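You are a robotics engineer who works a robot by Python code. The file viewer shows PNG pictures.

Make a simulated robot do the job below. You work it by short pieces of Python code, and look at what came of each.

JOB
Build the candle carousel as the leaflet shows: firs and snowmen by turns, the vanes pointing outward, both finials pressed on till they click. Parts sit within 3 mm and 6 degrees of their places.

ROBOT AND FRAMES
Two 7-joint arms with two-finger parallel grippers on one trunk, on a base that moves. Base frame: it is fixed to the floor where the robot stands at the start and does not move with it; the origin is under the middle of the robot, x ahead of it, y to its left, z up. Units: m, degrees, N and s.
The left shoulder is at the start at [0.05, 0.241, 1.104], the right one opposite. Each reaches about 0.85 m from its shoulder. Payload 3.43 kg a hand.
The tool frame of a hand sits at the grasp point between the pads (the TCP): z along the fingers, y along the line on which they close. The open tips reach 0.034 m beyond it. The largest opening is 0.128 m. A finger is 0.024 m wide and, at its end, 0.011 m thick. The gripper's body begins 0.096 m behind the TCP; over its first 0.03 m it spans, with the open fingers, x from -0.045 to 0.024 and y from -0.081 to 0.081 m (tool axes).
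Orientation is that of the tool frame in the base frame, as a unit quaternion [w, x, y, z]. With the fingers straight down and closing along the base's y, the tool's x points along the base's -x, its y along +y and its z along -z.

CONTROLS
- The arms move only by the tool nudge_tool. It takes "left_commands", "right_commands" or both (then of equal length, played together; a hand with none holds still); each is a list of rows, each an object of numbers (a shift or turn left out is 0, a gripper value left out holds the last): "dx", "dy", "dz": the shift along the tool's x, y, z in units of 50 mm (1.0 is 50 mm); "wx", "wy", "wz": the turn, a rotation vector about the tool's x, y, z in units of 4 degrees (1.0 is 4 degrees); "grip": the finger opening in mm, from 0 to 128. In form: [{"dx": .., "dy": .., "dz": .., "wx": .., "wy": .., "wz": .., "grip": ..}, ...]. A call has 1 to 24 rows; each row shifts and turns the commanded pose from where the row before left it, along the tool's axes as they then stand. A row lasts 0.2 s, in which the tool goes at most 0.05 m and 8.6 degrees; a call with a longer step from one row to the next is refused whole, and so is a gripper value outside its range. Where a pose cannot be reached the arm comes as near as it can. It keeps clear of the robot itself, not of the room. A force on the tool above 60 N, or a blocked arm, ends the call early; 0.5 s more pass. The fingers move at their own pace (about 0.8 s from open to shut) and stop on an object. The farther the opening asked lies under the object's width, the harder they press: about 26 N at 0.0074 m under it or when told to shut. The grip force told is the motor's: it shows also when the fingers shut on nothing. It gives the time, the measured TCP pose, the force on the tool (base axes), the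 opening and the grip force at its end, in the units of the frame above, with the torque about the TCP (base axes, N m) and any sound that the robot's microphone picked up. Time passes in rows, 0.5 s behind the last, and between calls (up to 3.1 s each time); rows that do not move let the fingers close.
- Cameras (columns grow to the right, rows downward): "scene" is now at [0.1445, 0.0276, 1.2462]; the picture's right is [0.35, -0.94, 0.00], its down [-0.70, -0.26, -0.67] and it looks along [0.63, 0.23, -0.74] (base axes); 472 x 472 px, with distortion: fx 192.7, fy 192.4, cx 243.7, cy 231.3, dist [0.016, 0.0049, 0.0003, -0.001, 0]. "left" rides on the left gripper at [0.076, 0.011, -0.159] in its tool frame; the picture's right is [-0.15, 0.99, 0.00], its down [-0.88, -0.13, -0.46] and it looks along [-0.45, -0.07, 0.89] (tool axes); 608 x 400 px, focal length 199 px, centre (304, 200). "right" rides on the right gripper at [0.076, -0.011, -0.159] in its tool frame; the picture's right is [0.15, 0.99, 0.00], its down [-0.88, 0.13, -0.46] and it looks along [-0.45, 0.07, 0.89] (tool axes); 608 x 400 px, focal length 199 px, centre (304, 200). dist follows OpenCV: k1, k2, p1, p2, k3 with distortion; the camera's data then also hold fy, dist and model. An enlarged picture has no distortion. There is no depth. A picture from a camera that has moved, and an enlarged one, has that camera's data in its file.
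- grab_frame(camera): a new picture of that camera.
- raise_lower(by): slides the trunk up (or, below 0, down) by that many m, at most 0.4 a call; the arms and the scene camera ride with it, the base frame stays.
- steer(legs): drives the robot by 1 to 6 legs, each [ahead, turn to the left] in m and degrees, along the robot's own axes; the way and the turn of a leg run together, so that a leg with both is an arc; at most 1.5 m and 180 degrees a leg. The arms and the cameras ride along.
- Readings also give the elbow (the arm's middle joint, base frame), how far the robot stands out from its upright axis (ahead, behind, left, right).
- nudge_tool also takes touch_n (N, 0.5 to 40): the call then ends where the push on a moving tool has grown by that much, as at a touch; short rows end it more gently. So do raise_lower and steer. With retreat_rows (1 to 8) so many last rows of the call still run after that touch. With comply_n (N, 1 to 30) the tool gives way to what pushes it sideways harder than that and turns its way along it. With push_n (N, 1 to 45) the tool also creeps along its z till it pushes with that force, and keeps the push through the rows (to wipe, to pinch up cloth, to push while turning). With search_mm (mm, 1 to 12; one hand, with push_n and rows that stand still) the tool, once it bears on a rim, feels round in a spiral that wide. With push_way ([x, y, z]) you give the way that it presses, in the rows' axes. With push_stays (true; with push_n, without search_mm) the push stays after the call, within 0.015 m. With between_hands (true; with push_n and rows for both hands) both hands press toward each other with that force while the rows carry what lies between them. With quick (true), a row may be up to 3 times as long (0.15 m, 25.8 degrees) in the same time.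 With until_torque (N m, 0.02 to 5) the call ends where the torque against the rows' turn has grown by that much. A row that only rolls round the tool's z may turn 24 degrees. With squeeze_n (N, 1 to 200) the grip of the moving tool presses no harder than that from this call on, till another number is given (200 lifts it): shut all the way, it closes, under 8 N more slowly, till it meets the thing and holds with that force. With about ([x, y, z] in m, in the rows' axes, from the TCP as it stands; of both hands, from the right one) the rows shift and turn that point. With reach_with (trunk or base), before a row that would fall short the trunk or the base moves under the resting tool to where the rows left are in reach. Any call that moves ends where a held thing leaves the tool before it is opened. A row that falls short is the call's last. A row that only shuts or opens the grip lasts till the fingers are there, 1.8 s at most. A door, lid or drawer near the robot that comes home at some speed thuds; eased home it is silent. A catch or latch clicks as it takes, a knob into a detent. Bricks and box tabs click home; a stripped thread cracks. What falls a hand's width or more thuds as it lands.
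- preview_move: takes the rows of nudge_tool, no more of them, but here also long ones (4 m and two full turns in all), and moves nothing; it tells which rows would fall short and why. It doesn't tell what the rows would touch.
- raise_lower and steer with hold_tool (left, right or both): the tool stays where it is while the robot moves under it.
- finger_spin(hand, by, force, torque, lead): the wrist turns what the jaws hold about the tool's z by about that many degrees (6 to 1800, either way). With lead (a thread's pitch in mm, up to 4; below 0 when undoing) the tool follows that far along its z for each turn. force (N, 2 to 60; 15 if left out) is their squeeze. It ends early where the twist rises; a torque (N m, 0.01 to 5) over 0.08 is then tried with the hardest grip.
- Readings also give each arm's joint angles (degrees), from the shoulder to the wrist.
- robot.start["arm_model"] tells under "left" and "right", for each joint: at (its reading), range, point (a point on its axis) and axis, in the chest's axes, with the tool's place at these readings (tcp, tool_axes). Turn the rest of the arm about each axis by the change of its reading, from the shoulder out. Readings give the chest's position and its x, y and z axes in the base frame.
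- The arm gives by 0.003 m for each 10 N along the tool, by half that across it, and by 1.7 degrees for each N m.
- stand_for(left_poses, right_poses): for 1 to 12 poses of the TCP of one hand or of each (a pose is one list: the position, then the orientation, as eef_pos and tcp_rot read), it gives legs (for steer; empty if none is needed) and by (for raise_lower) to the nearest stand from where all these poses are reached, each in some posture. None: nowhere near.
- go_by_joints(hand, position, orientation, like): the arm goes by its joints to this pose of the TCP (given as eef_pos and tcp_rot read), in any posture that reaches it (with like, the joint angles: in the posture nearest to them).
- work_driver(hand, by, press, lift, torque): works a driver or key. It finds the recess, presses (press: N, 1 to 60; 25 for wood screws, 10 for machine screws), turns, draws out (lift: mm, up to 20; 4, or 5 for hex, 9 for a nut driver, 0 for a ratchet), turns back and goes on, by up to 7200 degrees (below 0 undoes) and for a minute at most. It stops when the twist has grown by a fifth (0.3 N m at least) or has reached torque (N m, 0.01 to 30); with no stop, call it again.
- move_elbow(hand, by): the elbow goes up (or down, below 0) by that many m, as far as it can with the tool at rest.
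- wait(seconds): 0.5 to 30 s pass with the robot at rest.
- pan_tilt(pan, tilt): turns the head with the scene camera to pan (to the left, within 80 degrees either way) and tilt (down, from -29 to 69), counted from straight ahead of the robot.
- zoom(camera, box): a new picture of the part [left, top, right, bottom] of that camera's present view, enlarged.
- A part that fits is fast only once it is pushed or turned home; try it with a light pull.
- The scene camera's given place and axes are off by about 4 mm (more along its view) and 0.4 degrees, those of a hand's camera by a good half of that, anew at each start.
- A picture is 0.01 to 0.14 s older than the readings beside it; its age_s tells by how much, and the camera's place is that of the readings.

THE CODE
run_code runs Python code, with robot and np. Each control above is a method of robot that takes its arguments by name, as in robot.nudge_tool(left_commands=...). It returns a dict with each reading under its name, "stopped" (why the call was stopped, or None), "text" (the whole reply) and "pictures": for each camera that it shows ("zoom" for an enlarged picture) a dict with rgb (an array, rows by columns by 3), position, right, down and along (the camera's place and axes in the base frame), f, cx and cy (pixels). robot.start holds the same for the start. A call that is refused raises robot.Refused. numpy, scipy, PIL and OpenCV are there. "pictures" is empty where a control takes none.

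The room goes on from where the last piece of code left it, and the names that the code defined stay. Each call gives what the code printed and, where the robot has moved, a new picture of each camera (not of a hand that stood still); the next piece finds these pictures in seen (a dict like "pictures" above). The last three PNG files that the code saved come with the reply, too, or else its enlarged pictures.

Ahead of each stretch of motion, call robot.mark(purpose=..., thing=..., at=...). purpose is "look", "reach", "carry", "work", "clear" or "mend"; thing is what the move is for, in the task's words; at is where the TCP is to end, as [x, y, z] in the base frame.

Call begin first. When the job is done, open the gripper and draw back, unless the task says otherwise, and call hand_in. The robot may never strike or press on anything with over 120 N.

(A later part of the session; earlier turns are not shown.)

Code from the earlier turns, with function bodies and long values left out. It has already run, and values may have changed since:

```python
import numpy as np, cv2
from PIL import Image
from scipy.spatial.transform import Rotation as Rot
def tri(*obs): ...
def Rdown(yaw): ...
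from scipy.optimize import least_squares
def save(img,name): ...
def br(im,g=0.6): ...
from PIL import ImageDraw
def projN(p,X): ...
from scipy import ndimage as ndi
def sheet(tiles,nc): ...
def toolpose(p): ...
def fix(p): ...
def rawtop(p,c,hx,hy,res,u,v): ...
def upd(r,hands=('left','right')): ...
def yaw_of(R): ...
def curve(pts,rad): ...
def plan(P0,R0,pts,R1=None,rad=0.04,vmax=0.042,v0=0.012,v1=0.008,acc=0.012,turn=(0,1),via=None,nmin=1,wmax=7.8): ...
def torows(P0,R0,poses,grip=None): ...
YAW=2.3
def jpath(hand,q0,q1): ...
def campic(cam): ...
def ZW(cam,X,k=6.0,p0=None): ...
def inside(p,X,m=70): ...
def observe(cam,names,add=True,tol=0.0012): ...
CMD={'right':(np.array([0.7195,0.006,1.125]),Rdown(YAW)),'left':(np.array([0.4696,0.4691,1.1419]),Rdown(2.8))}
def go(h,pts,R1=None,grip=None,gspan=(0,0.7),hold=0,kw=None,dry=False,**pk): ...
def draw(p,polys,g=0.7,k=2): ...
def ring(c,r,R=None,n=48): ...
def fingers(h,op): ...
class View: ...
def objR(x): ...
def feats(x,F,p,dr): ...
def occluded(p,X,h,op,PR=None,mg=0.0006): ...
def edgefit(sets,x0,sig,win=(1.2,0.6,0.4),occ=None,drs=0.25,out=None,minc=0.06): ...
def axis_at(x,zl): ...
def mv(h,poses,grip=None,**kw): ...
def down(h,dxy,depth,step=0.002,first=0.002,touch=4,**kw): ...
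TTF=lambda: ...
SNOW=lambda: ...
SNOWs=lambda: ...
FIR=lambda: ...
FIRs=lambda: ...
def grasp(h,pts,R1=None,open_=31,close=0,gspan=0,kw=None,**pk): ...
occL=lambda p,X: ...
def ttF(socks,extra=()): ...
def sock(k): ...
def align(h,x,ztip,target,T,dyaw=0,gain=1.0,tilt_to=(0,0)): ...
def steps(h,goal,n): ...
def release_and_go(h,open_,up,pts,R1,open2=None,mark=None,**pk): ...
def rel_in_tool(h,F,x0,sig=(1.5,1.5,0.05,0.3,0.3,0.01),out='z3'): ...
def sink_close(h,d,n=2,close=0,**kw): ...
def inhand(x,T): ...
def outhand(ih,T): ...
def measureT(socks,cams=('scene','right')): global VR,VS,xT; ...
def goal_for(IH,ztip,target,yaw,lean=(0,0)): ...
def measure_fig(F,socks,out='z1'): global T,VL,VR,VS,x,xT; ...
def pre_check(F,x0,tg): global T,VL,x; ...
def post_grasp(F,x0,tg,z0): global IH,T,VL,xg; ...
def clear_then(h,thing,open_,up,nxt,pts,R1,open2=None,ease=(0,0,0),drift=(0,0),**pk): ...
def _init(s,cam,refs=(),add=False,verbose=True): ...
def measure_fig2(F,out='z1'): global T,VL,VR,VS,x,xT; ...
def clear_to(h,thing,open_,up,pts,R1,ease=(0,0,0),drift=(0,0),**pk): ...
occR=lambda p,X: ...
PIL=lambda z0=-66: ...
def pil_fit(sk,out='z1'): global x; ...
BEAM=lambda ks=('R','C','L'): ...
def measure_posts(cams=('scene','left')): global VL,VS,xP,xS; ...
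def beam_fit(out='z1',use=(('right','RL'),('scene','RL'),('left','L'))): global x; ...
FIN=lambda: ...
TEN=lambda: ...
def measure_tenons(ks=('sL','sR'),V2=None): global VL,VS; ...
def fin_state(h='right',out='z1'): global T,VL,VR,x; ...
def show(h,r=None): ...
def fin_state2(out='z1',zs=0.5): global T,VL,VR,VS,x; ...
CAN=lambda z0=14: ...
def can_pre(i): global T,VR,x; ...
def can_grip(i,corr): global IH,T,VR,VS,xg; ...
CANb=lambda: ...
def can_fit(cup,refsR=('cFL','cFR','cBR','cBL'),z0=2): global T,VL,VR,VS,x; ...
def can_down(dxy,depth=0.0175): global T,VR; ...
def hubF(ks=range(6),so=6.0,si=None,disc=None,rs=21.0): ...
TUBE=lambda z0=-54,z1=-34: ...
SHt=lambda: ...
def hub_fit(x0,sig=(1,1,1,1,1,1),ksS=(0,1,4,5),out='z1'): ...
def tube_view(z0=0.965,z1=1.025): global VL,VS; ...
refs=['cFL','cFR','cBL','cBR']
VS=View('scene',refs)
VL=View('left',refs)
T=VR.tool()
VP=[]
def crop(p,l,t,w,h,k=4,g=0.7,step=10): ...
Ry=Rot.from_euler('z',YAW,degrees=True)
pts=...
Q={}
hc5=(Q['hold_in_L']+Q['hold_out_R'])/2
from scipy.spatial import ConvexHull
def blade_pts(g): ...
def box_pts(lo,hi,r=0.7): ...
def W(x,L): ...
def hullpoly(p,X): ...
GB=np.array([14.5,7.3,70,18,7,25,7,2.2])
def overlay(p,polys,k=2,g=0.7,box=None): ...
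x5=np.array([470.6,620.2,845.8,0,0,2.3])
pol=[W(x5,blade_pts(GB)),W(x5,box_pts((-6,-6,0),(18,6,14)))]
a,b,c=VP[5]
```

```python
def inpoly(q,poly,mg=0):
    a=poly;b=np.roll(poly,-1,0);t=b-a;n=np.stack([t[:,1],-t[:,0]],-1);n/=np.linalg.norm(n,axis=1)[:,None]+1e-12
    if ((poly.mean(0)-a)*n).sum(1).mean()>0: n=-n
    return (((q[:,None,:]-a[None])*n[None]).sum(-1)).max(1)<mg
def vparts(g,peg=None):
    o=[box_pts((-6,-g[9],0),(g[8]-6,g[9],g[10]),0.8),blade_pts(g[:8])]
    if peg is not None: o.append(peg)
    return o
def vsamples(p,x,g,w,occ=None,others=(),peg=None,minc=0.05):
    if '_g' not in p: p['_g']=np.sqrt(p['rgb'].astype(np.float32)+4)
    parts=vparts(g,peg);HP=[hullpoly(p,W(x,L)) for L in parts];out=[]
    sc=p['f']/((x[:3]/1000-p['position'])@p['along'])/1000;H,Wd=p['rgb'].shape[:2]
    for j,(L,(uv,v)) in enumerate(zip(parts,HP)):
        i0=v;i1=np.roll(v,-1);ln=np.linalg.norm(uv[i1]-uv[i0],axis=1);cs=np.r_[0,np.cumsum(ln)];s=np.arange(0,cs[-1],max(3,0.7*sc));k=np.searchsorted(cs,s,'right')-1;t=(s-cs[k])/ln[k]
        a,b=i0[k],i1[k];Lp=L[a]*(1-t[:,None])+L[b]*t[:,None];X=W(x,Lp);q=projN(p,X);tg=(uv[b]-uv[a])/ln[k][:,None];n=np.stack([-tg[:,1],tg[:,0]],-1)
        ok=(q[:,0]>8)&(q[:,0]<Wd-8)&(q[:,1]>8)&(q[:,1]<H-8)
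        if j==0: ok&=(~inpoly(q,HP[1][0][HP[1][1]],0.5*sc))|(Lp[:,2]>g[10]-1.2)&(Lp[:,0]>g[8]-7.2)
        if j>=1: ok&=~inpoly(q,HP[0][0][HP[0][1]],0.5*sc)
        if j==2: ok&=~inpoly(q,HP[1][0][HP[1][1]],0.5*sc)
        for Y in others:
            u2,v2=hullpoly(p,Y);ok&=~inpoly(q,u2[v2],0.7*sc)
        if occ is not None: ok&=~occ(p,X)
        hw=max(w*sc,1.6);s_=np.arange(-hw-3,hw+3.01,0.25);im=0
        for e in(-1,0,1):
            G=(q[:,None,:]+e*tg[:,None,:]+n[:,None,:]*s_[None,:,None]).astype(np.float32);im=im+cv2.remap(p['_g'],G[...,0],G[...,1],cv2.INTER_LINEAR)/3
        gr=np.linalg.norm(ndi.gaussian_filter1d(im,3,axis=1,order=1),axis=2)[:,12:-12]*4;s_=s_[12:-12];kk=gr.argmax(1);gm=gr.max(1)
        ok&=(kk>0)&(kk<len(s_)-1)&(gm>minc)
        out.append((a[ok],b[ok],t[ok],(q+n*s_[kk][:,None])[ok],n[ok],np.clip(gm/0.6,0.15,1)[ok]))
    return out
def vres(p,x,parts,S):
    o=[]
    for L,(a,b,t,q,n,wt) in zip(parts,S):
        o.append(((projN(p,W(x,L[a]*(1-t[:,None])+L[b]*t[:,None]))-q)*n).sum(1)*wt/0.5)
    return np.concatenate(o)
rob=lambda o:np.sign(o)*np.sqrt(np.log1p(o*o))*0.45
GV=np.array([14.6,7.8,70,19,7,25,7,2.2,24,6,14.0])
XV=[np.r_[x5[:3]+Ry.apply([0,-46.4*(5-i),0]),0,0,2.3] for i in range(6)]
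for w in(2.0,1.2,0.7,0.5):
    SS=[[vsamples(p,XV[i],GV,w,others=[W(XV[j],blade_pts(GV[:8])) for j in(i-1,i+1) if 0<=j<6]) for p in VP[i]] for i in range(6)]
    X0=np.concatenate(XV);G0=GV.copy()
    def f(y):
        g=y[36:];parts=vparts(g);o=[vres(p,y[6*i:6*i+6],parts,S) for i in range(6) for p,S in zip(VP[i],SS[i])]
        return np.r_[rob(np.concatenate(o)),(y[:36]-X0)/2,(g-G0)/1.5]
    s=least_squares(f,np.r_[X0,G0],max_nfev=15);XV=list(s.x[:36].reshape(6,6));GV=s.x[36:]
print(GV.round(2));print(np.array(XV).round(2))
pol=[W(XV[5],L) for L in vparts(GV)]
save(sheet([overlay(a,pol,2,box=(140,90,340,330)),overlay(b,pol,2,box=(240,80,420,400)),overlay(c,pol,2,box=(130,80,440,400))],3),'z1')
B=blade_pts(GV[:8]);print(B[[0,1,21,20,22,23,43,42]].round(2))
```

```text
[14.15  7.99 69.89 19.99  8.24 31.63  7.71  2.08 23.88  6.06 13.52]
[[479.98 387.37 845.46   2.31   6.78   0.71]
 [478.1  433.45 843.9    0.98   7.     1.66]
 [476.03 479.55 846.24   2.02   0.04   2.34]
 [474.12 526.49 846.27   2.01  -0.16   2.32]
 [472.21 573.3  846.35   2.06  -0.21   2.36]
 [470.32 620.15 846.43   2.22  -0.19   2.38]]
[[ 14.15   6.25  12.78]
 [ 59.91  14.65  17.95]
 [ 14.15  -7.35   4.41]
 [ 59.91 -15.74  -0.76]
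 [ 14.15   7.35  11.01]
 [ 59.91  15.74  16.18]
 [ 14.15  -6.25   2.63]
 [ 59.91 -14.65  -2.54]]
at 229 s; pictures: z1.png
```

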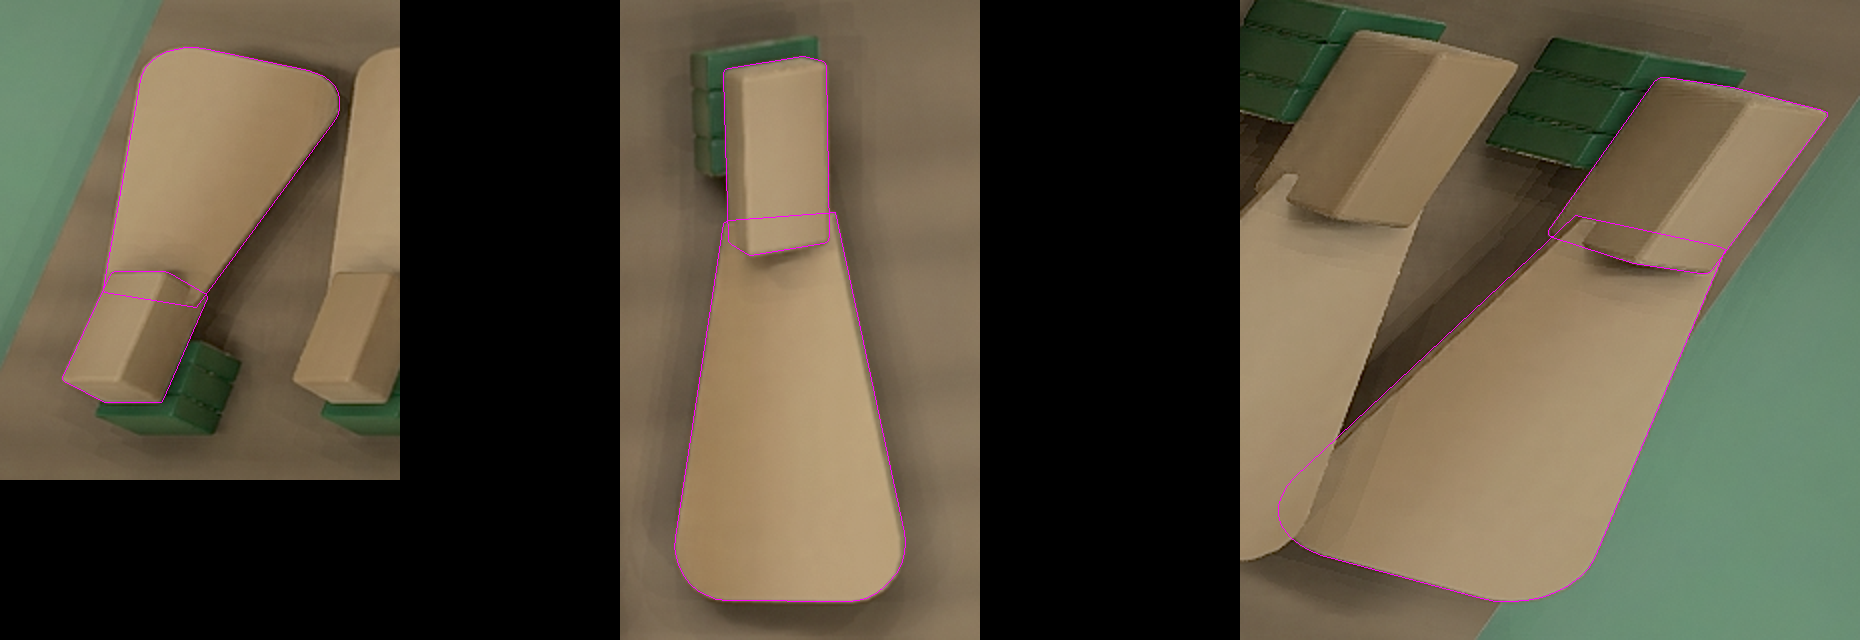

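```python
XV[1]=2*XV[2]-XV[3];XV[0]=2*XV[1]-XV[2]
for w in(1.0,0.6,0.4):
    SS=[[vsamples(p,XV[i],GV,w,others=[W(XV[j],blade_pts(GV[:8])) for j in(i-1,i+1) if 0<=j<6]) for p in VP[i]] for i in range(6)]
    X0=np.concatenate(XV);G0=GV.copy()
    s=least_squares(f,np.r_[X0,G0],max_nfev=15);XV=list(s.x[:36].reshape(6,6));GV=s.x[36:]
print(GV.round(2));print(np.array(XV).round(2))
B=blade_pts(GV[:8]);print(B[[0,1,21,20,22,23,43,42]].round(2))
TL=VL.tool();tipL=TL[0]+TL[1].apply([0,0,0.025])
p1=VS.put(ZW('scene',tipL,k=6.0,p0=VS.p0));p2=VL.put(ZW('left',tipL,k=6.0,p0=VL.p0));p3=VL.put(ZW('left',T[0]+T[1].apply([0,0.03,0.025]),k=6.0,p0=VL.p0))
def fbox(T,op,z0=0.012):
    return [T[0]+T[1].apply([[x,s*y,z] for x in(-.012,.012) for y in(op/2,op/2+0.011) for z in(z0,0.034)]) for s in(-1,1)]
save(overlay(p1,fbox(TL,0.0263),2),'z1');save(overlay(p2,fbox(TL,0.0263),2),'z2');save(overlay(p3,fbox(T,0.0537),2),'z3')
```

```text
[14.13  8.01 69.82 19.95  8.13 31.4   7.73  2.02 23.89  6.08 13.52]
[[479.89 385.78 846.31   2.13   0.16   2.35]
 [477.96 432.66 846.27   2.06   0.14   2.35]
 [476.05 479.56 846.21   2.01  -0.01   2.32]
 [474.14 526.5  846.25   2.04  -0.2    2.3 ]
 [472.23 573.34 846.33   2.07  -0.42   2.33]
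 [470.34 620.21 846.37   2.19  -0.53   2.34]]
[[ 14.13   6.31  12.77]
 [ 59.98  14.7   17.89]
 [ 14.13  -7.37   4.42]
 [ 59.98 -15.76  -0.7 ]
 [ 14.13   7.37  11.05]
 [ 59.98  15.76  16.17]
 [ 14.13  -6.31   2.7 ]
 [ 59.98 -14.7   -2.43]]
at 229 s; pictures: z1.png, z2.png, z3.png
```

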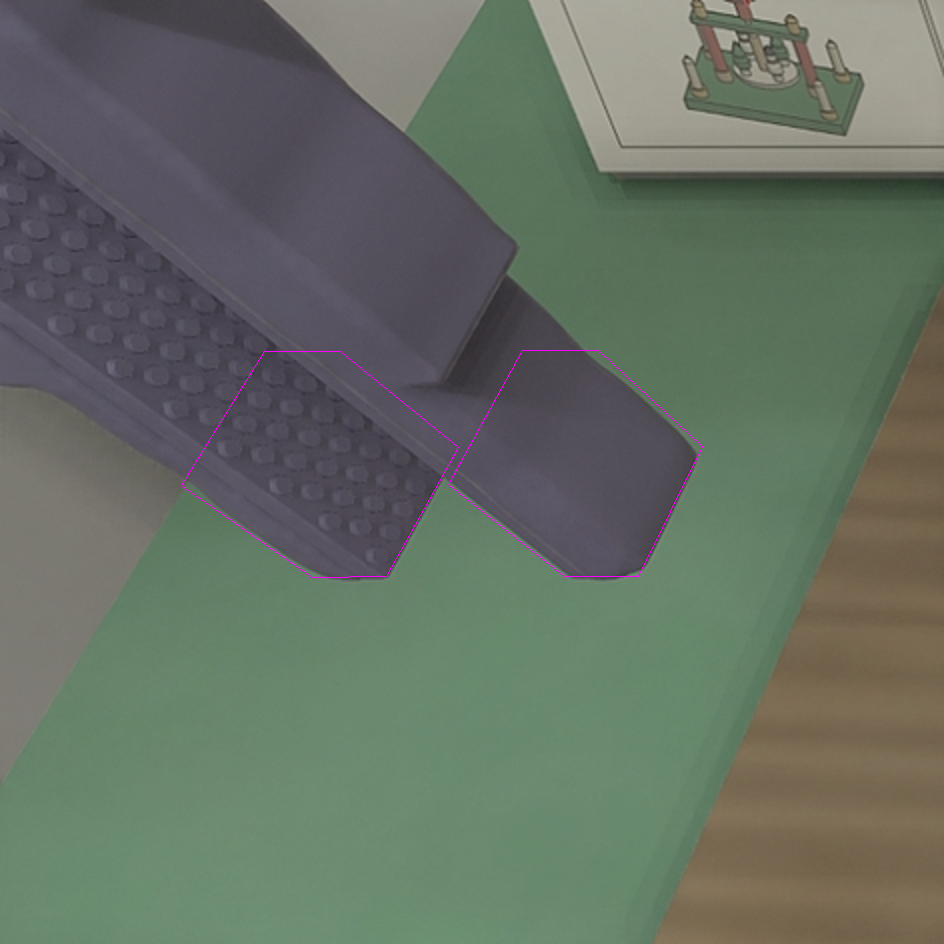

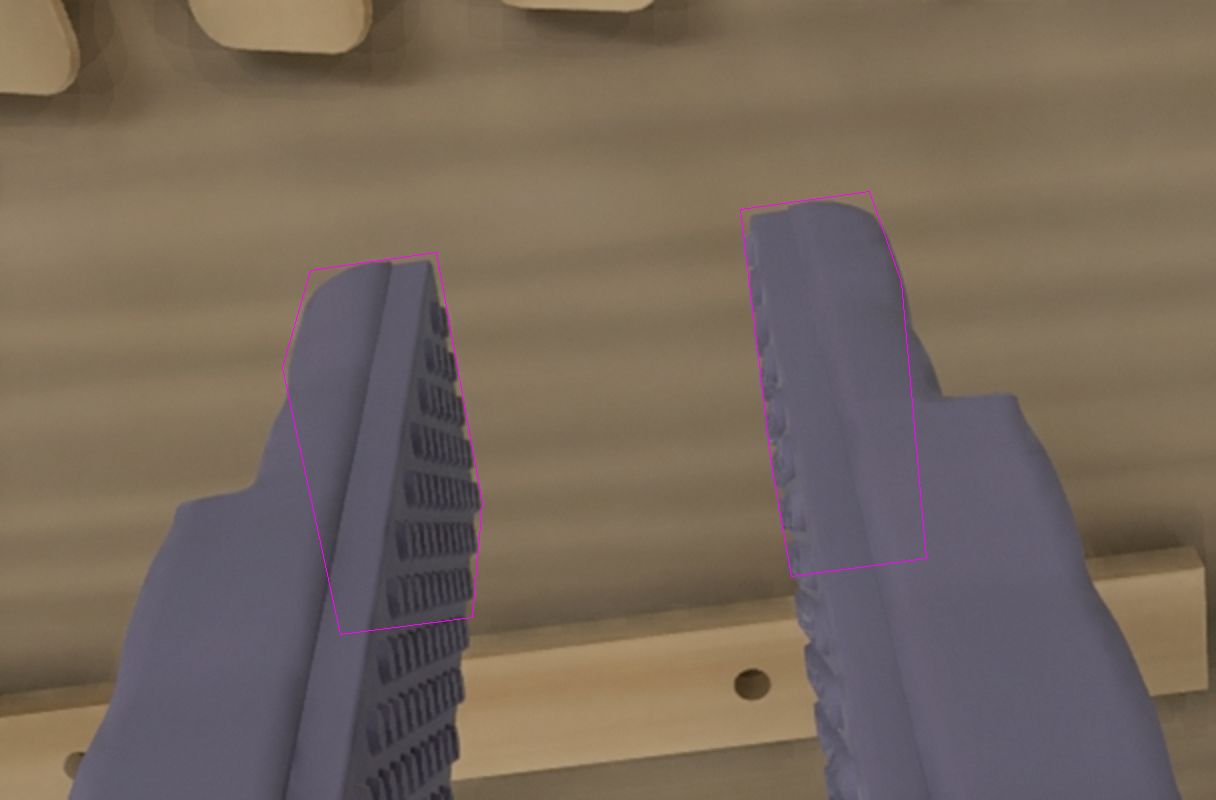

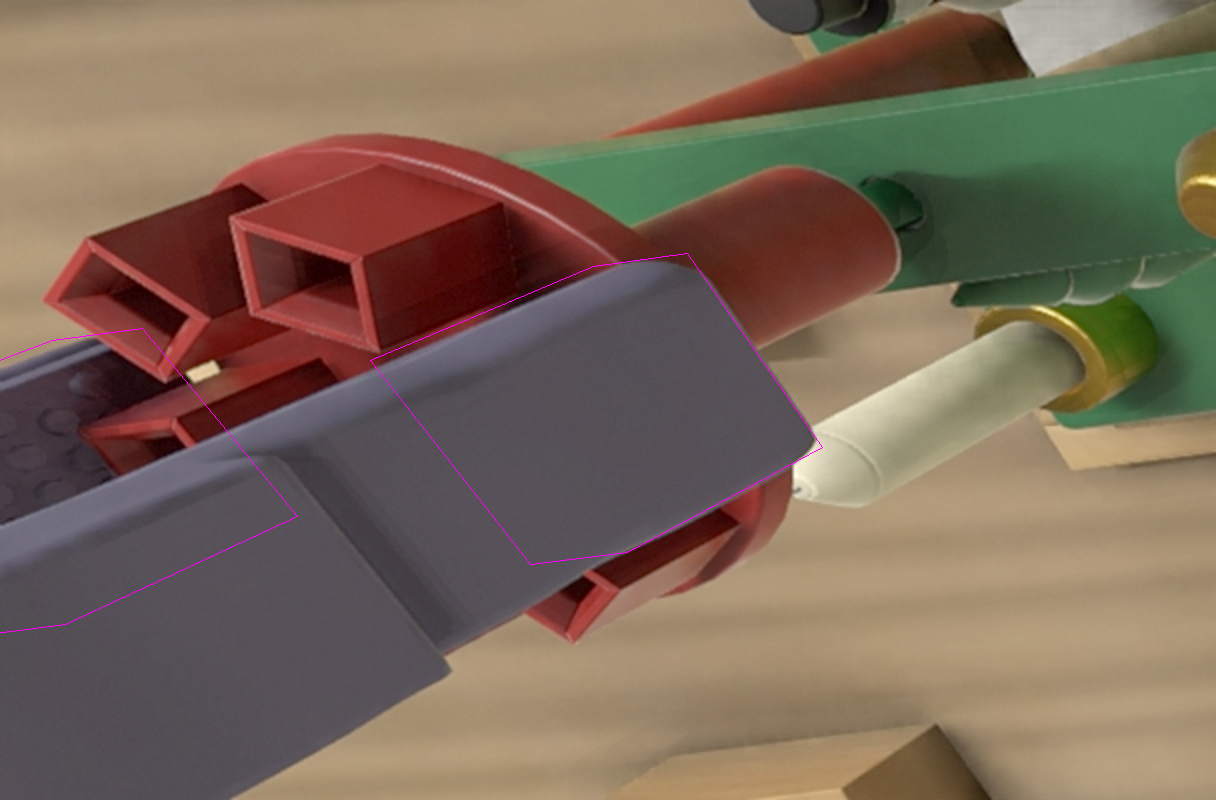

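```python
r=clear_to('right','hub',64,0.045,[np.array([0.56,-0.06,1.078])],Rdown(YAW),v0=0.006,rad=0.025)
VS=View('scene',refs);VR=View('right',refs);VL=View('left',refs)
def hub_free(x0,occ=None,sig=(1,1,1,1,1,2),ks=range(6),out='z1',views=None):
    c=x0[:3]/1000
    return edgefit([(V.at(c-[0,0,0.005],m=150,k=6.0 if V is not VL else 5.0),hubF(ks,so=5.93)) for V in (views or (VS,VR,VL))],x0,sig,out=out,occ=occ,win=(1.5,0.8,0.4,0.3),drs=0.12,minc=0.04)
xh=hub_free(np.array([541.6,218.3,1010.6,0,0,32.3]))
```

```text
right P [ 558.08  -59.09 1077.43] yaw 2.31 lean [0.04 0.34] read [0.5592, -0.0599, 1.0766] F [0.1, 0.0, -0.4]  T [-0.02, 0.03, 0.03] open 0.0645 gf 0.1 q [ 102.   69.  -80.  122.  106. -106.   55.] stop None t 231.9 []
   cmd [ 560.  -60. 1078.]
   scene cBR dropped 0.13 [11.0323  6.017 ]
scene resect [ 0.01 -0.   -0.13 -0.02 -0.01 -0.04] n 3 res px 0.44
right resect [ 0.17 -0.07 -0.21  0.06 -0.06  0.05] n 4 res px 0.62
left resect [-1.02 -0.06  0.13  0.1   0.03 -0.09] n 4 res px 0.55
fit [ 541.22  218.26 1011.28    0.04   -0.12   32.18] +- [0.03 0.03 0.02 0.08 0.08 0.07] n [346, 358, 269] dr [ 0.01  0.03 -0.07  0.03 -0.   -0.01  0.02  0.07 -0.01  0.02 -0.03  0.02
  0.02  0.01 -0.02  0.01 -0.02 -0.01  0.03  0.03  0.01  0.02  0.04 -0.03
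 -0.12  0.1  -0.04 -0.13 -0.12  0.01  0.11 -0.04  0.02 -0.11  0.13 -0.09
  0.13  0.03 -0.06  0.13  0.05  0.15 -0.1   0.11 -0.05  0.17  0.01  0.11
 -0.   -0.2  -0.09  0.02 -0.07  0.13  0.    0.   -0.13 -0.   -0.02  0.15
  0.    0.18  0.07 -0.09 -0.09 -0.02  0.09 -0.03  0.12 -0.11  0.07 -0.16]
at 232 s; pictures: scene, right, z1.png
```

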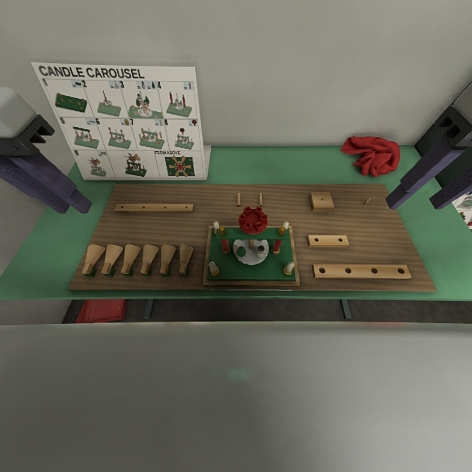

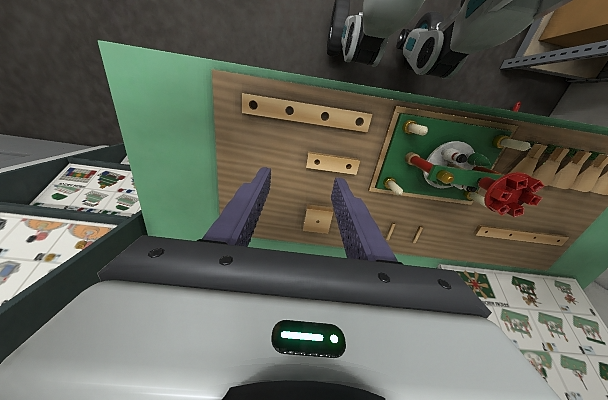

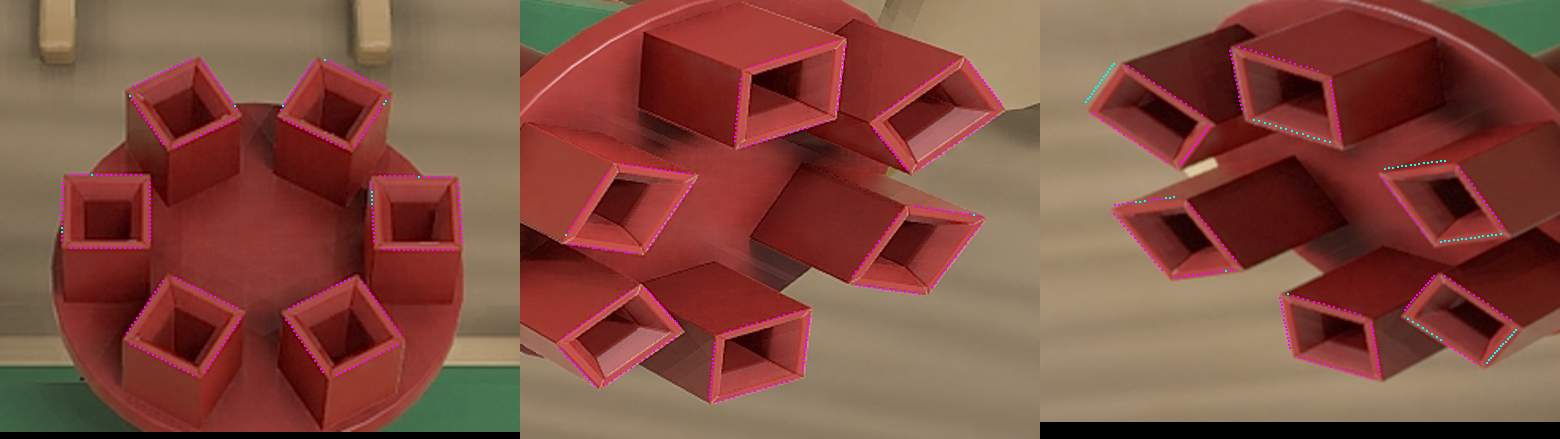

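```python
TIP=0.0337
def vane_fit(ps_,x0,sig,win=(1.5,0.8,0.5),occ=None,others=(),peg=None,out='z1',verbose=True,minc=0.05):
    x0=np.array(x0,float);x=x0.copy();sig=np.array(sig,float);parts=vparts(GV,peg)
    for w in win:
        S_=[vsamples(p,x,GV,w,occ=occ,others=others,peg=peg,minc=minc) for p in ps_]
        s=least_squares(lambda y:np.r_[rob(np.concatenate([vres(p,y,parts,S) for p,S in zip(ps_,S_)])),(y-x0)/sig],x,max_nfev=25);x=s.x
    sd=np.sqrt(np.diag(np.linalg.inv(s.jac.T@s.jac)))
    if verbose: print('vane',x.round(2),'+-',sd.round(2),'n',[[len(q[0]) for q in S] for S in S_],'med',[round(float(np.median(abs(vres(p,x,parts,S)))),2) for p,S in zip(ps_,S_)])
    if out:
        tl=[]
        for p,S in zip(ps_,S_):
            uv=projN(p,W(x,np.vstack(parts)));H,Wd=p['rgb'].shape[:2]
            l,t=np.clip(uv.min(0)-40,0,(Wd-50,H-50)).astype(int);r_,b=np.clip(uv.max(0)+40,(l+50,t+50),(Wd,H)).astype(int);k=min(4,520/max(r_-l,b-t))
            im=Image.fromarray(br(p['rgb'][t:b,l:r_],0.7)).resize((int((r_-l)*k),int((b-t)*k)),Image.BICUBIC);d=ImageDraw.Draw(im)
            for L,(a,b_,tt,q,n,wt) in zip(parts,S):
                for u,v in (projN(p,W(x,L[a]*(1-tt[:,None])+L[b_]*tt[:,None]))-(l,t)+0.5)*k-0.5: d.rectangle([u-.5,v-.5,u+.5,v+.5],fill='magenta')
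            tl.append(np.array(im))
        save(sheet(tl,3),out)
    return x
def vgrasp(x,xc,zt,dyaw=0,yc=0,rev=False):
    """tool pose for a finger centre at (xc,yc) and tips at zt in the vane's frame"""
    return W(x,np.array([xc,yc,zt]))+[0,0,TIP],Rdown(x[5]+dyaw+(180 if rev else 0))
Pg,Rg=vgrasp(XV[0],0.8,3.5);print(Pg)
pre=Pg+[0.0005,0,0.013]
pts=[pre+[0.005,0.01,0.05],pre+[0,0,0.02],pre]
go('left',pts,Rg,hold=1,dry=True)
```

```text
[0.4808 0.3858 0.8835]
9 rows every row is in reach
at 232 s; pictures: scene
```

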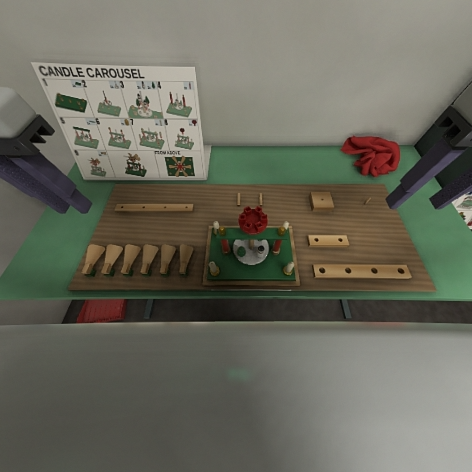

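```python
robot.mark(purpose='reach',thing='vane',at=[float(v) for v in Pg])
r=go('left',pts,Rg,hold=1)
def views():
    global VS,VR,VL,T
    VS=View('scene',refs,verbose=False);VR=View('right',refs,verbose=False);VL=View('left',refs);T=VL.tool()
    print('tool',(T[0]*1000).round(2),'yaw %.2f'%yaw_of(T[1]),'lean',np.degrees(T[1].apply([0,0,1])[:2]).round(2),'tool-cmd',((T[0]-CMD['left'][0])*1000).round(2))
def vpics(x,cams='SLR'):
    c=W(x,np.array([14,0,5.]));o=[]
    for n in cams:
        V={'S':VS,'L':VL,'R':VR}[n];o.append(V.put(ZW(V.cam,c,k=6.0 if n!='L' else 4.5,p0=V.p0)))
    return o
def grip_state(x,T):
    """finger centre, tip height and turn in the vane's frame"""
    R=objR(x);tip=R.inv().apply((T[0]+T[1].apply([0,0,TIP]))*1000-x[:3]);Rr=R.inv()*T[1];z=Rr.apply([0,0,1])
    print('tip in vane frame',tip.round(2),'hand yaw rel %.2f'%yaw_of(Rr),'lean rel',np.degrees(z[:2]).round(2));return tip
views()
LEFTV=[0,1,2,3,4,5]
oth=lambda i:[W(XV[j],blade_pts(GV[:8])) for j in(i-1,i+1) if j in LEFTV]
xv=vane_fit(vpics(XV[0],'SL'),XV[0],(1,1,0.3,0.5,0.5,0.5),occ=occL,others=oth(0))
grip_state(xv,T)
```

```text
left P [482.37 385.58 896.99] yaw 2.41 lean [ 0.13 -0.11] read [0.4812, 0.3834, 0.8962] F [0.4, 0.0, -0.5]  T [-0.03, -0.02, -0.03] open 0.0263 gf 0.1 q [  84.   45.  -99.  135. -102.   84.  -90.] stop None t 233.9 []
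   cmd [481.32 385.82 896.48] cam-cmd [ 1.06 -0.24  0.51] read-cmd [-0.12 -2.42 -0.28] rows 9
   left cBL dropped 0.26 [11.6726  7.159 ]
   left cBR dropped 0.08 [10.3685  7.1753]
left resect [-1.31 -0.99 -0.16  0.05 -0.04 -0.06] n 2 res px 0.24
tool [480.92 384.48 896.77] yaw 2.44 lean [ 0.08 -0.17] tool-cmd [-0.4  -1.34  0.29]
vane [479.69 385.67 846.69   2.03  -0.12   2.26] +- [0.1  0.05 0.22 0.15 0.21 0.07] n [[29, 0], [89, 133]] med [0.68, 0.44]
tip in vane frame [ 0.64 -1.29 16.42] hand yaw rel 0.19 lean rel [ 2.1  -0.38]
at 234 s; pictures: scene, left, z1.png
```

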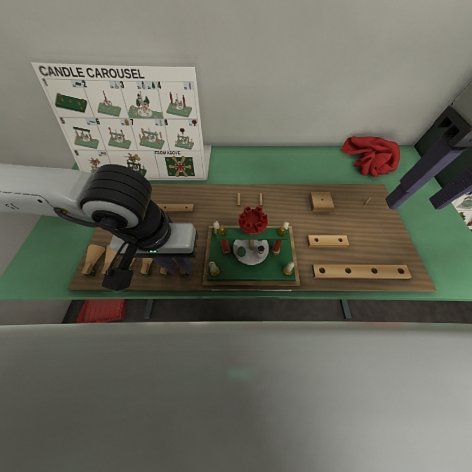

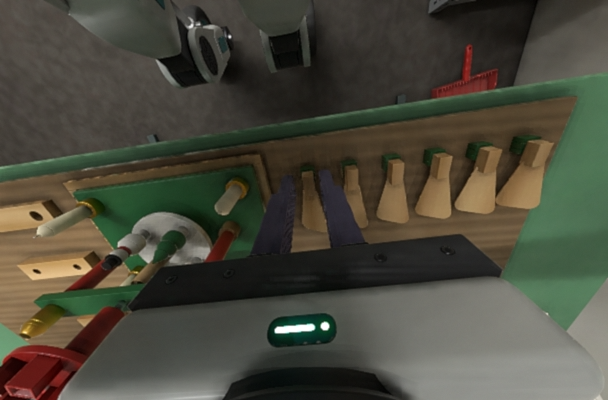

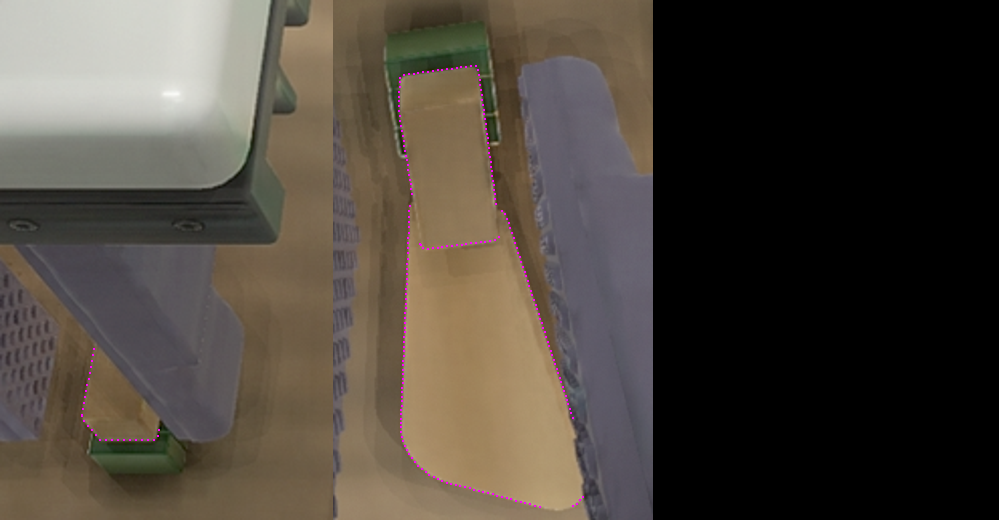

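```python
r=sink_close('left',[-0.0004,0.0010,-0.0128])
views()
xv=vane_fit(vpics(XV[0],'SL'),xv,(1,1,0.3,1,1,1),occ=occL,others=oth(0))
grip_state(xv,T)
```

```text
left P [480.78 387.15 883.3 ] yaw 2.49 lean [-0.08 -0.09] read [0.4809, 0.3865, 0.8842] F [-0.3, 0.5, 0.6] [0.09, 0.16, 0.08] T [-0.05, 0.02, -0.02] open 0.0111 gf 25.7 q [  82.   45. -100.  134. -105.   83.  -90.] stop None t 235.4 []
   cmd [480.92 386.82 883.68]
   left cFR dropped 0.18 [10.1558  7.8053]
   left cBL dropped 0.26 [10.6752  6.7953]
   left cBR dropped 0.16 [10.1274  8.3503]
left resect [ 0.37 -1.39  0.66 -0.04 -0.06 -0.01] n 1 res px 0.08
  few refs left 1
tool [481.24 385.57 884.01] yaw 2.47 lean [-0.05 -0.15] tool-cmd [ 0.32 -1.25  0.33]
vane [479.55 385.48 846.8    2.36  -0.46   2.26] +- [0.14 0.28 0.28 0.27 0.69 0.43] n [[6, 0], [33, 22]] med [0.15, 0.73]
tip in vane frame [ 1.51 -0.03  3.57] hand yaw rel 0.22 lean rel [ 2.28 -0.7 ]
at 235 s; pictures: scene, left, z1.png
```

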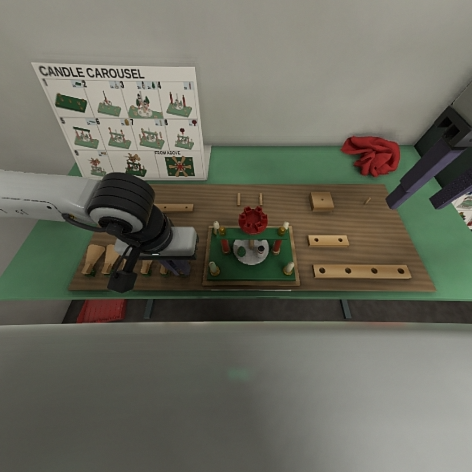

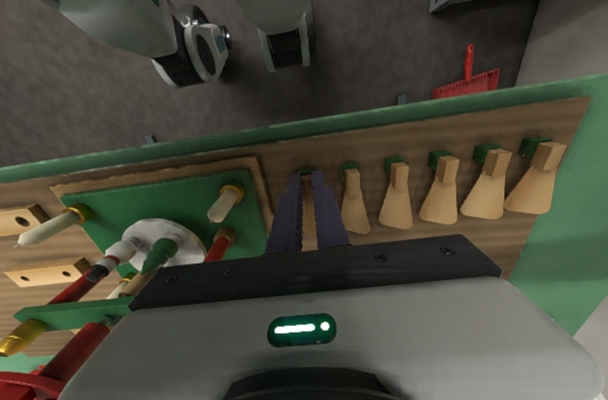

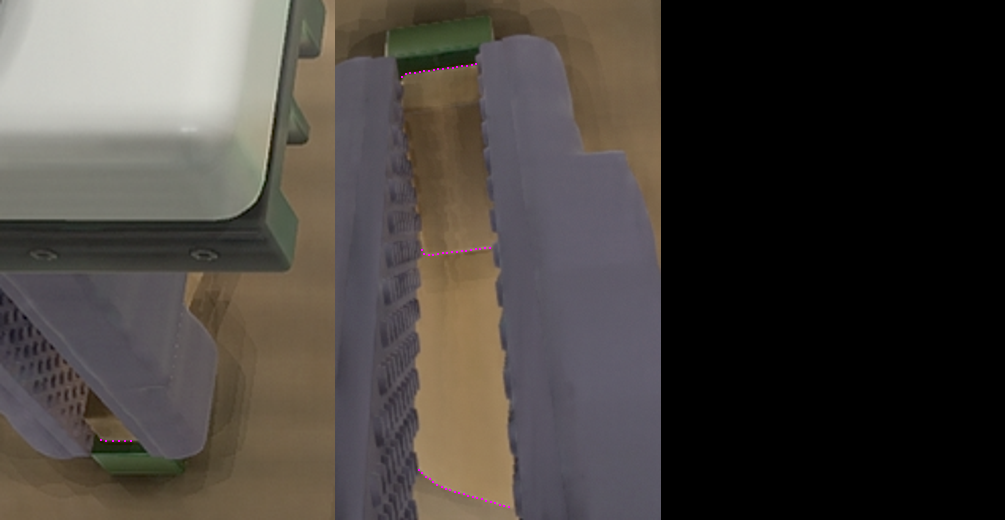

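```python
IH=inhand(xv,T)
# the flat pads set the sideways place, roll and turn of the block
def flush(IH,rev=False):
    ex=IH[1].apply([1,0,0]);ex[1]=0;ex/=np.linalg.norm(ex);ey=np.array([0,-1. if rev else 1.,0]);ez=np.cross(ex,ey)
    return (IH[0]*[1,0,1],Rot.from_matrix(np.c_[ex,ey,ez]))
IH=flush(IH);print(IH[0],IH[1].as_matrix().round(3))
def sockpos(xh,az):
    k=round((az-xh[5])/60);a=np.radians(60*k)
    return W(xh,np.array([21*np.cos(a),21*np.sin(a),0]))*1000,xh[5]+60*k
def vane_goal(IH,xh,az,h,hyaw,lean=(0,0)):
    """tool pose with the block's underside h above the socket's rim"""
    s,a=sockpos(xh,az);Rv=objR(np.r_[0,0,0,lean[0],lean[1],a]);R=Rv*IH[1].inv()
    return (s+[0,0,h]-R.apply(IH[0]))/1000,R
Ph,Rh=vane_goal(IH,xh,32.2,17.5,32.2);print(Ph,yaw_of(Rh),np.degrees(Rh.apply([0,0,1])[:2]))
P0,R0=CMD['left'];Ph=Ph+[0.0004,0.0005,0]
pts=[P0+[0,0,0.045],np.array([0.495,0.372,1.045]),np.array([0.545,0.27,1.095]),np.r_[Ph[:2],1.092],Ph]
pk=dict(v0=0.004,v1=0.005,acc=0.008,rad=0.03,turn=(0.15,0.85))
ps=go('left',pts,Rh,hold=1,dry=True,**pk);print(np.array([p[0] for p in ps]).round(3))
```

```text
[ 1.6494  0.     37.204 ] [[-0.999  0.    -0.04 ]
 [ 0.     1.     0.   ]
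 [ 0.04   0.    -0.999]]
[0.5591 0.2295 1.066 ] 32.18045207686219 [1.9328 1.2162]
14 rows every row is in reach
[[0.481 0.387 0.891]
 [0.481 0.387 0.906]
 [0.482 0.386 0.927]
 [0.484 0.383 0.956]
 [0.489 0.379 0.992]
 [0.494 0.372 1.03 ]
 [0.507 0.347 1.057]
 [0.523 0.314 1.073]
 [0.538 0.284 1.088]
 [0.55  0.257 1.094]
 [0.557 0.237 1.088]
 [0.559 0.231 1.074]
 [0.56  0.23  1.066]
 [0.56  0.23  1.066]]
at 235 s; pictures: scene
```

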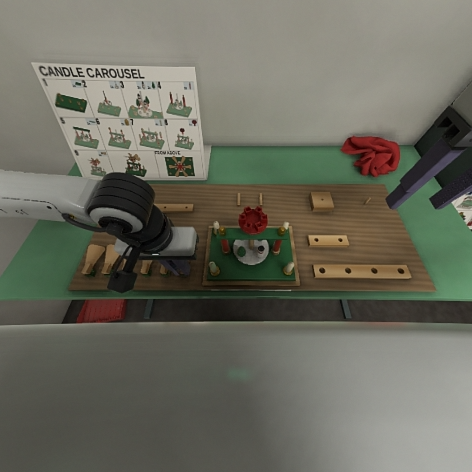

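```python
robot.mark(purpose='carry',thing='vane',at=[float(v) for v in Ph-[0,0,0.0175]])
r=go('left',pts,Rh,hold=1,**pk);LEFTV.remove(0)
views()
xp=outhand(IH,T);print(xp.round(2))
pp_=vpics(xp,'SLR')
def pegpts(L=12,h=3.0): return box_pts((-h,-h,-L),(h,h,0.5),0.5)
tl=[]
for p in pp_:
    u,v=projN(p,xp[:3]/1000);H,Wd=p['rgb'].shape[:2];l=int(np.clip(u-130,0,Wd-260));t=int(np.clip(v-130,0,H-260))
    tl.append(overlay(p,[W(xp,L) for L in vparts(GV,pegpts())],2,box=(l,t,l+260,t+260)))
save(sheet(tl,3),'z1')
```

```text
left P [ 559.85  230.41 1067.07] yaw 32.48 lean [2.01 1.07] read [0.5576, 0.2307, 1.0664] F [0.8, 0.2, 0.2]  T [0.02, -0.02, 0.0] open 0.011 gf 26.1 q [105.  12. -86. 102. -76.  95. -59.] stop None t 238.5 []
   cmd [ 559.53  230.04 1066.03] cam-cmd [0.32 0.37 1.04] read-cmd [-1.93  0.66  0.37] rows 14
left resect [-0.92 -0.24  0.83  0.07  0.02 -0.03] n 4 res px 0.32
tool [ 558.72  230.14 1067.79] yaw 32.52 lean [1.94 1.04] tool-cmd [-0.82  0.1   1.76]
[ 558.59  229.93 1030.55   -0.02    0.18   32.51]
at 239 s; pictures: scene, left, z1.png
```

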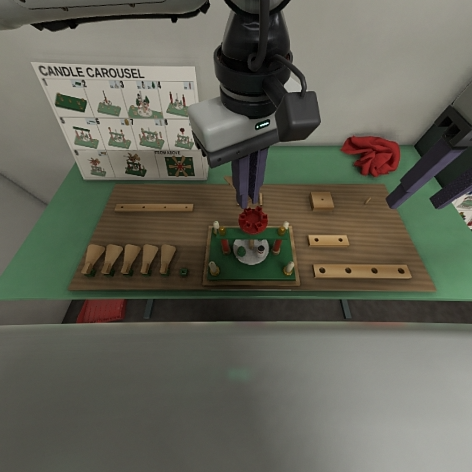

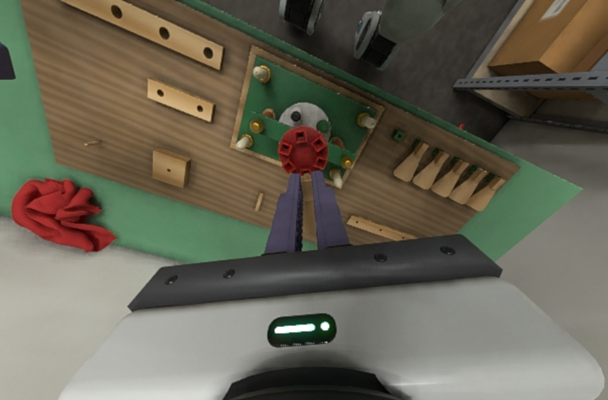

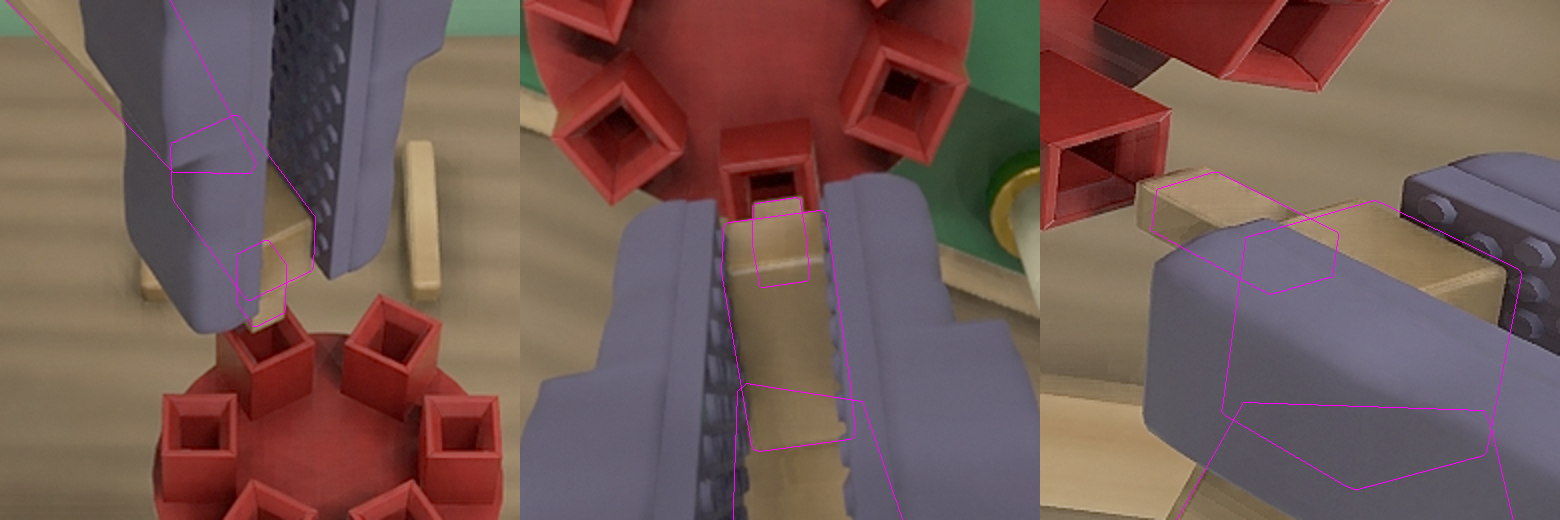

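```python
for L in(11.5,12,12.5,13):
    x_=vane_fit(pp_,xp,(1,1,1,1,1,1),win=(1.8,1.0,0.5),occ=occL,peg=pegpts(L),out='z1' if L==12 else None)
def vane_occ(xs_):
    def o(p,X):
        m=occL(p,X);q=projN(p,X);sc=p['f']/np.mean((X-p['position'])@p['along'])/1000
        for x,pg in xs_:
            for L in vparts(GV,pg):
                uv,v=hullpoly(p,W(x,L));m|=inpoly(q,uv[v],0.6*sc)
        return m
    return o
import io,contextlib
def quiet(f,*a,**k):
    b=io.StringIO()
    with contextlib.redirect_stdout(b): o=f(*a,**k)
    print(b.getvalue().split(' dr ')[0]);return o
xv=vane_fit(pp_,xp,(1,1,1,1,1,1),win=(1.8,1.0,0.5),occ=occL,peg=pegpts(12),out=None)
xh=quiet(hub_free,xh,occ=vane_occ([(xv,pegpts(12))]),out='z2')
s,a=sockpos(xh,32.2);print('socket',s.round(2),a,'peg tip',(W(xv,np.array([0,0,-12.]))*1000).round(2))
```

```text
vane [ 558.36  229.23 1031.01   -0.52    1.2    32.85] +- [0.05 0.15 0.13 0.19 0.28 0.14] n [[9, 36, 4], [33, 22, 8], [19, 50, 24]] med [0.34, 0.77, 0.43]
vane [ 558.42  229.48 1030.8    -0.5     0.9    32.81] +- [0.06 0.14 0.15 0.2  0.29 0.16] n [[9, 37, 7], [29, 22, 9], [13, 51, 21]] med [0.56, 0.68, 0.56]
vane [ 558.54  229.99 1030.05   -0.76    0.06   32.67] +- [0.06 0.11 0.12 0.18 0.32 0.16] n [[8, 33, 11], [31, 20, 12], [12, 49, 32]] med [0.51, 0.72, 0.95]
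vane [ 558.62  230.13 1029.96   -0.73   -0.15   32.63] +- [0.06 0.1  0.12 0.18 0.31 0.16] n [[8, 30, 12], [31, 15, 12], [12, 46, 30]] med [0.32, 0.7, 0.95]
vane [ 558.42  229.48 1030.8    -0.5     0.9    32.81] +- [0.06 0.14 0.15 0.2  0.29 0.16] n [[9, 37, 7], [29, 22, 9], [13, 51, 21]] med [0.56, 0.68, 0.56]
fit [ 541.56  218.13 1011.13    0.07   -0.1    32.1 ] +- [0.03 0.03 0.04 0.12 0.11 0.08] n [299, 356, 325]
socket [ 559.35  229.29 1011.13] 32.09772209689757 peg tip [ 558.52  229.29 1018.8 ]
at 239 s; pictures: z1.png, z2.png
```

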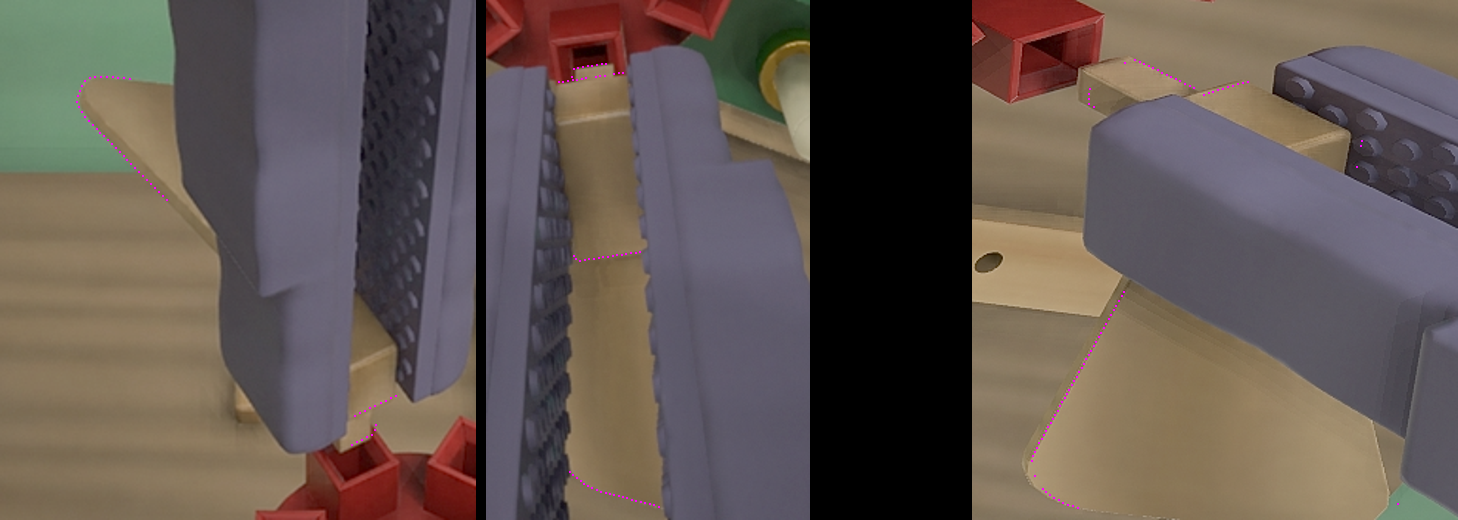

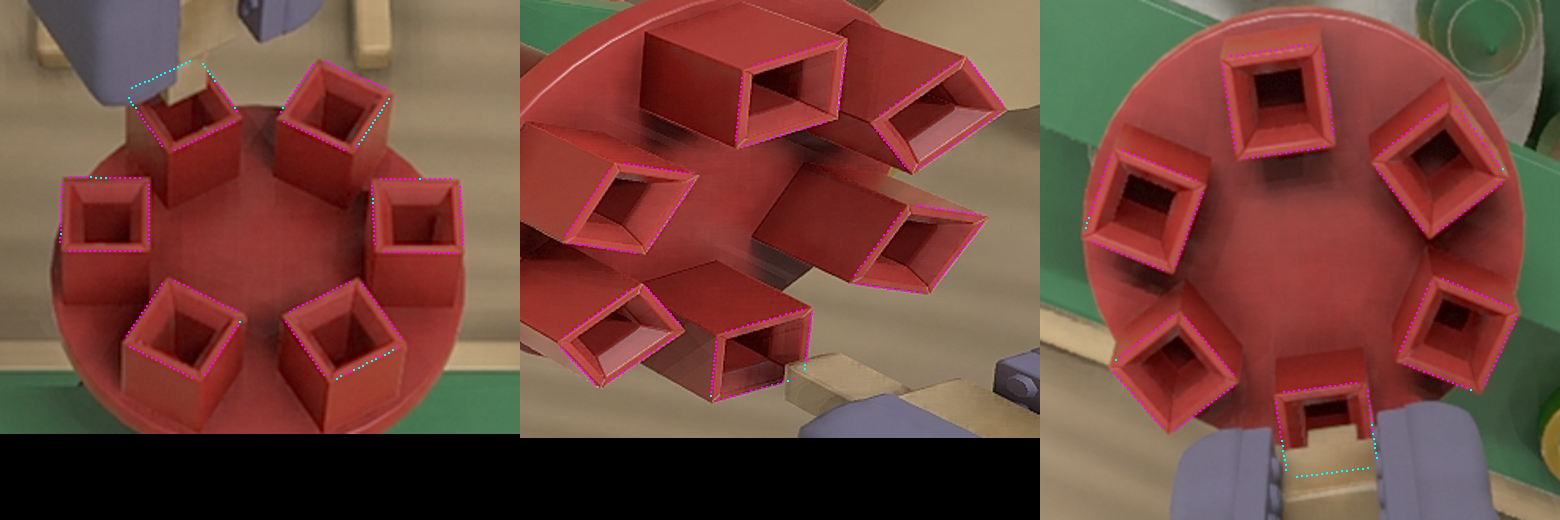

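```python
PEG=pegpts(13)
r=down('left',(0.0005,-0.0005),0.0205,step=0.0018,first=0.003,touch=4)
views()
xp=outhand(IH,T);print(xp.round(2))
pp_=vpics(xp,'SLR')
xv=vane_fit(pp_,xp,(1,1,1,1,1,1),win=(1.2,0.8,0.5),occ=occL,out='z1')
xh=quiet(hub_free,xh,occ=vane_occ([(xv,None)]),out='z2')
s,a=sockpos(xh,32.2);print('socket',s.round(2),a)
```

```text
left P [ 559.25  228.64 1050.66] yaw 32.51 lean [1.87 1.03] read [0.56, 0.2293, 1.0492] F [0.4, 0.1, 1.0]  T [0.04, 0.0, 0.01] open 0.011 gf 25.5 q [104.  12. -88. 103. -78.  93. -59.] stop stopped in row 11 (left hand): the force on the tool changed by as much as was asked; the commanded pose now lies on the row's line, as far along as the tool got t 241.4 []
   cmd [ 559.62  228.97 1049.93]
left resect [ 0.22  0.31 -0.68 -0.02  0.01 -0.01] n 4 res px 0.31
tool [ 559.49  229.01 1050.01] yaw 32.53 lean [1.88 1.05] tool-cmd [-0.54 -0.53  0.08]
[ 559.33  228.8  1012.78    0.04    0.18   32.52]
vane [ 559.62  228.31 1012.09   -0.34   -0.23   33.56] +- [0.05 0.17 0.14 0.22 0.38 0.11] n [[9, 34], [34, 23], [38, 67]] med [0.38, 1.16, 0.93]
fit [ 541.83  217.96 1011.06    0.59    0.17   31.98] +- [0.03 0.04 0.05 0.14 0.12 0.09] n [232, 283, 265]
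socket [ 559.64  229.08 1010.84] 31.978914773564977
at 241 s; pictures: scene, left, z1.png, z2.png
```

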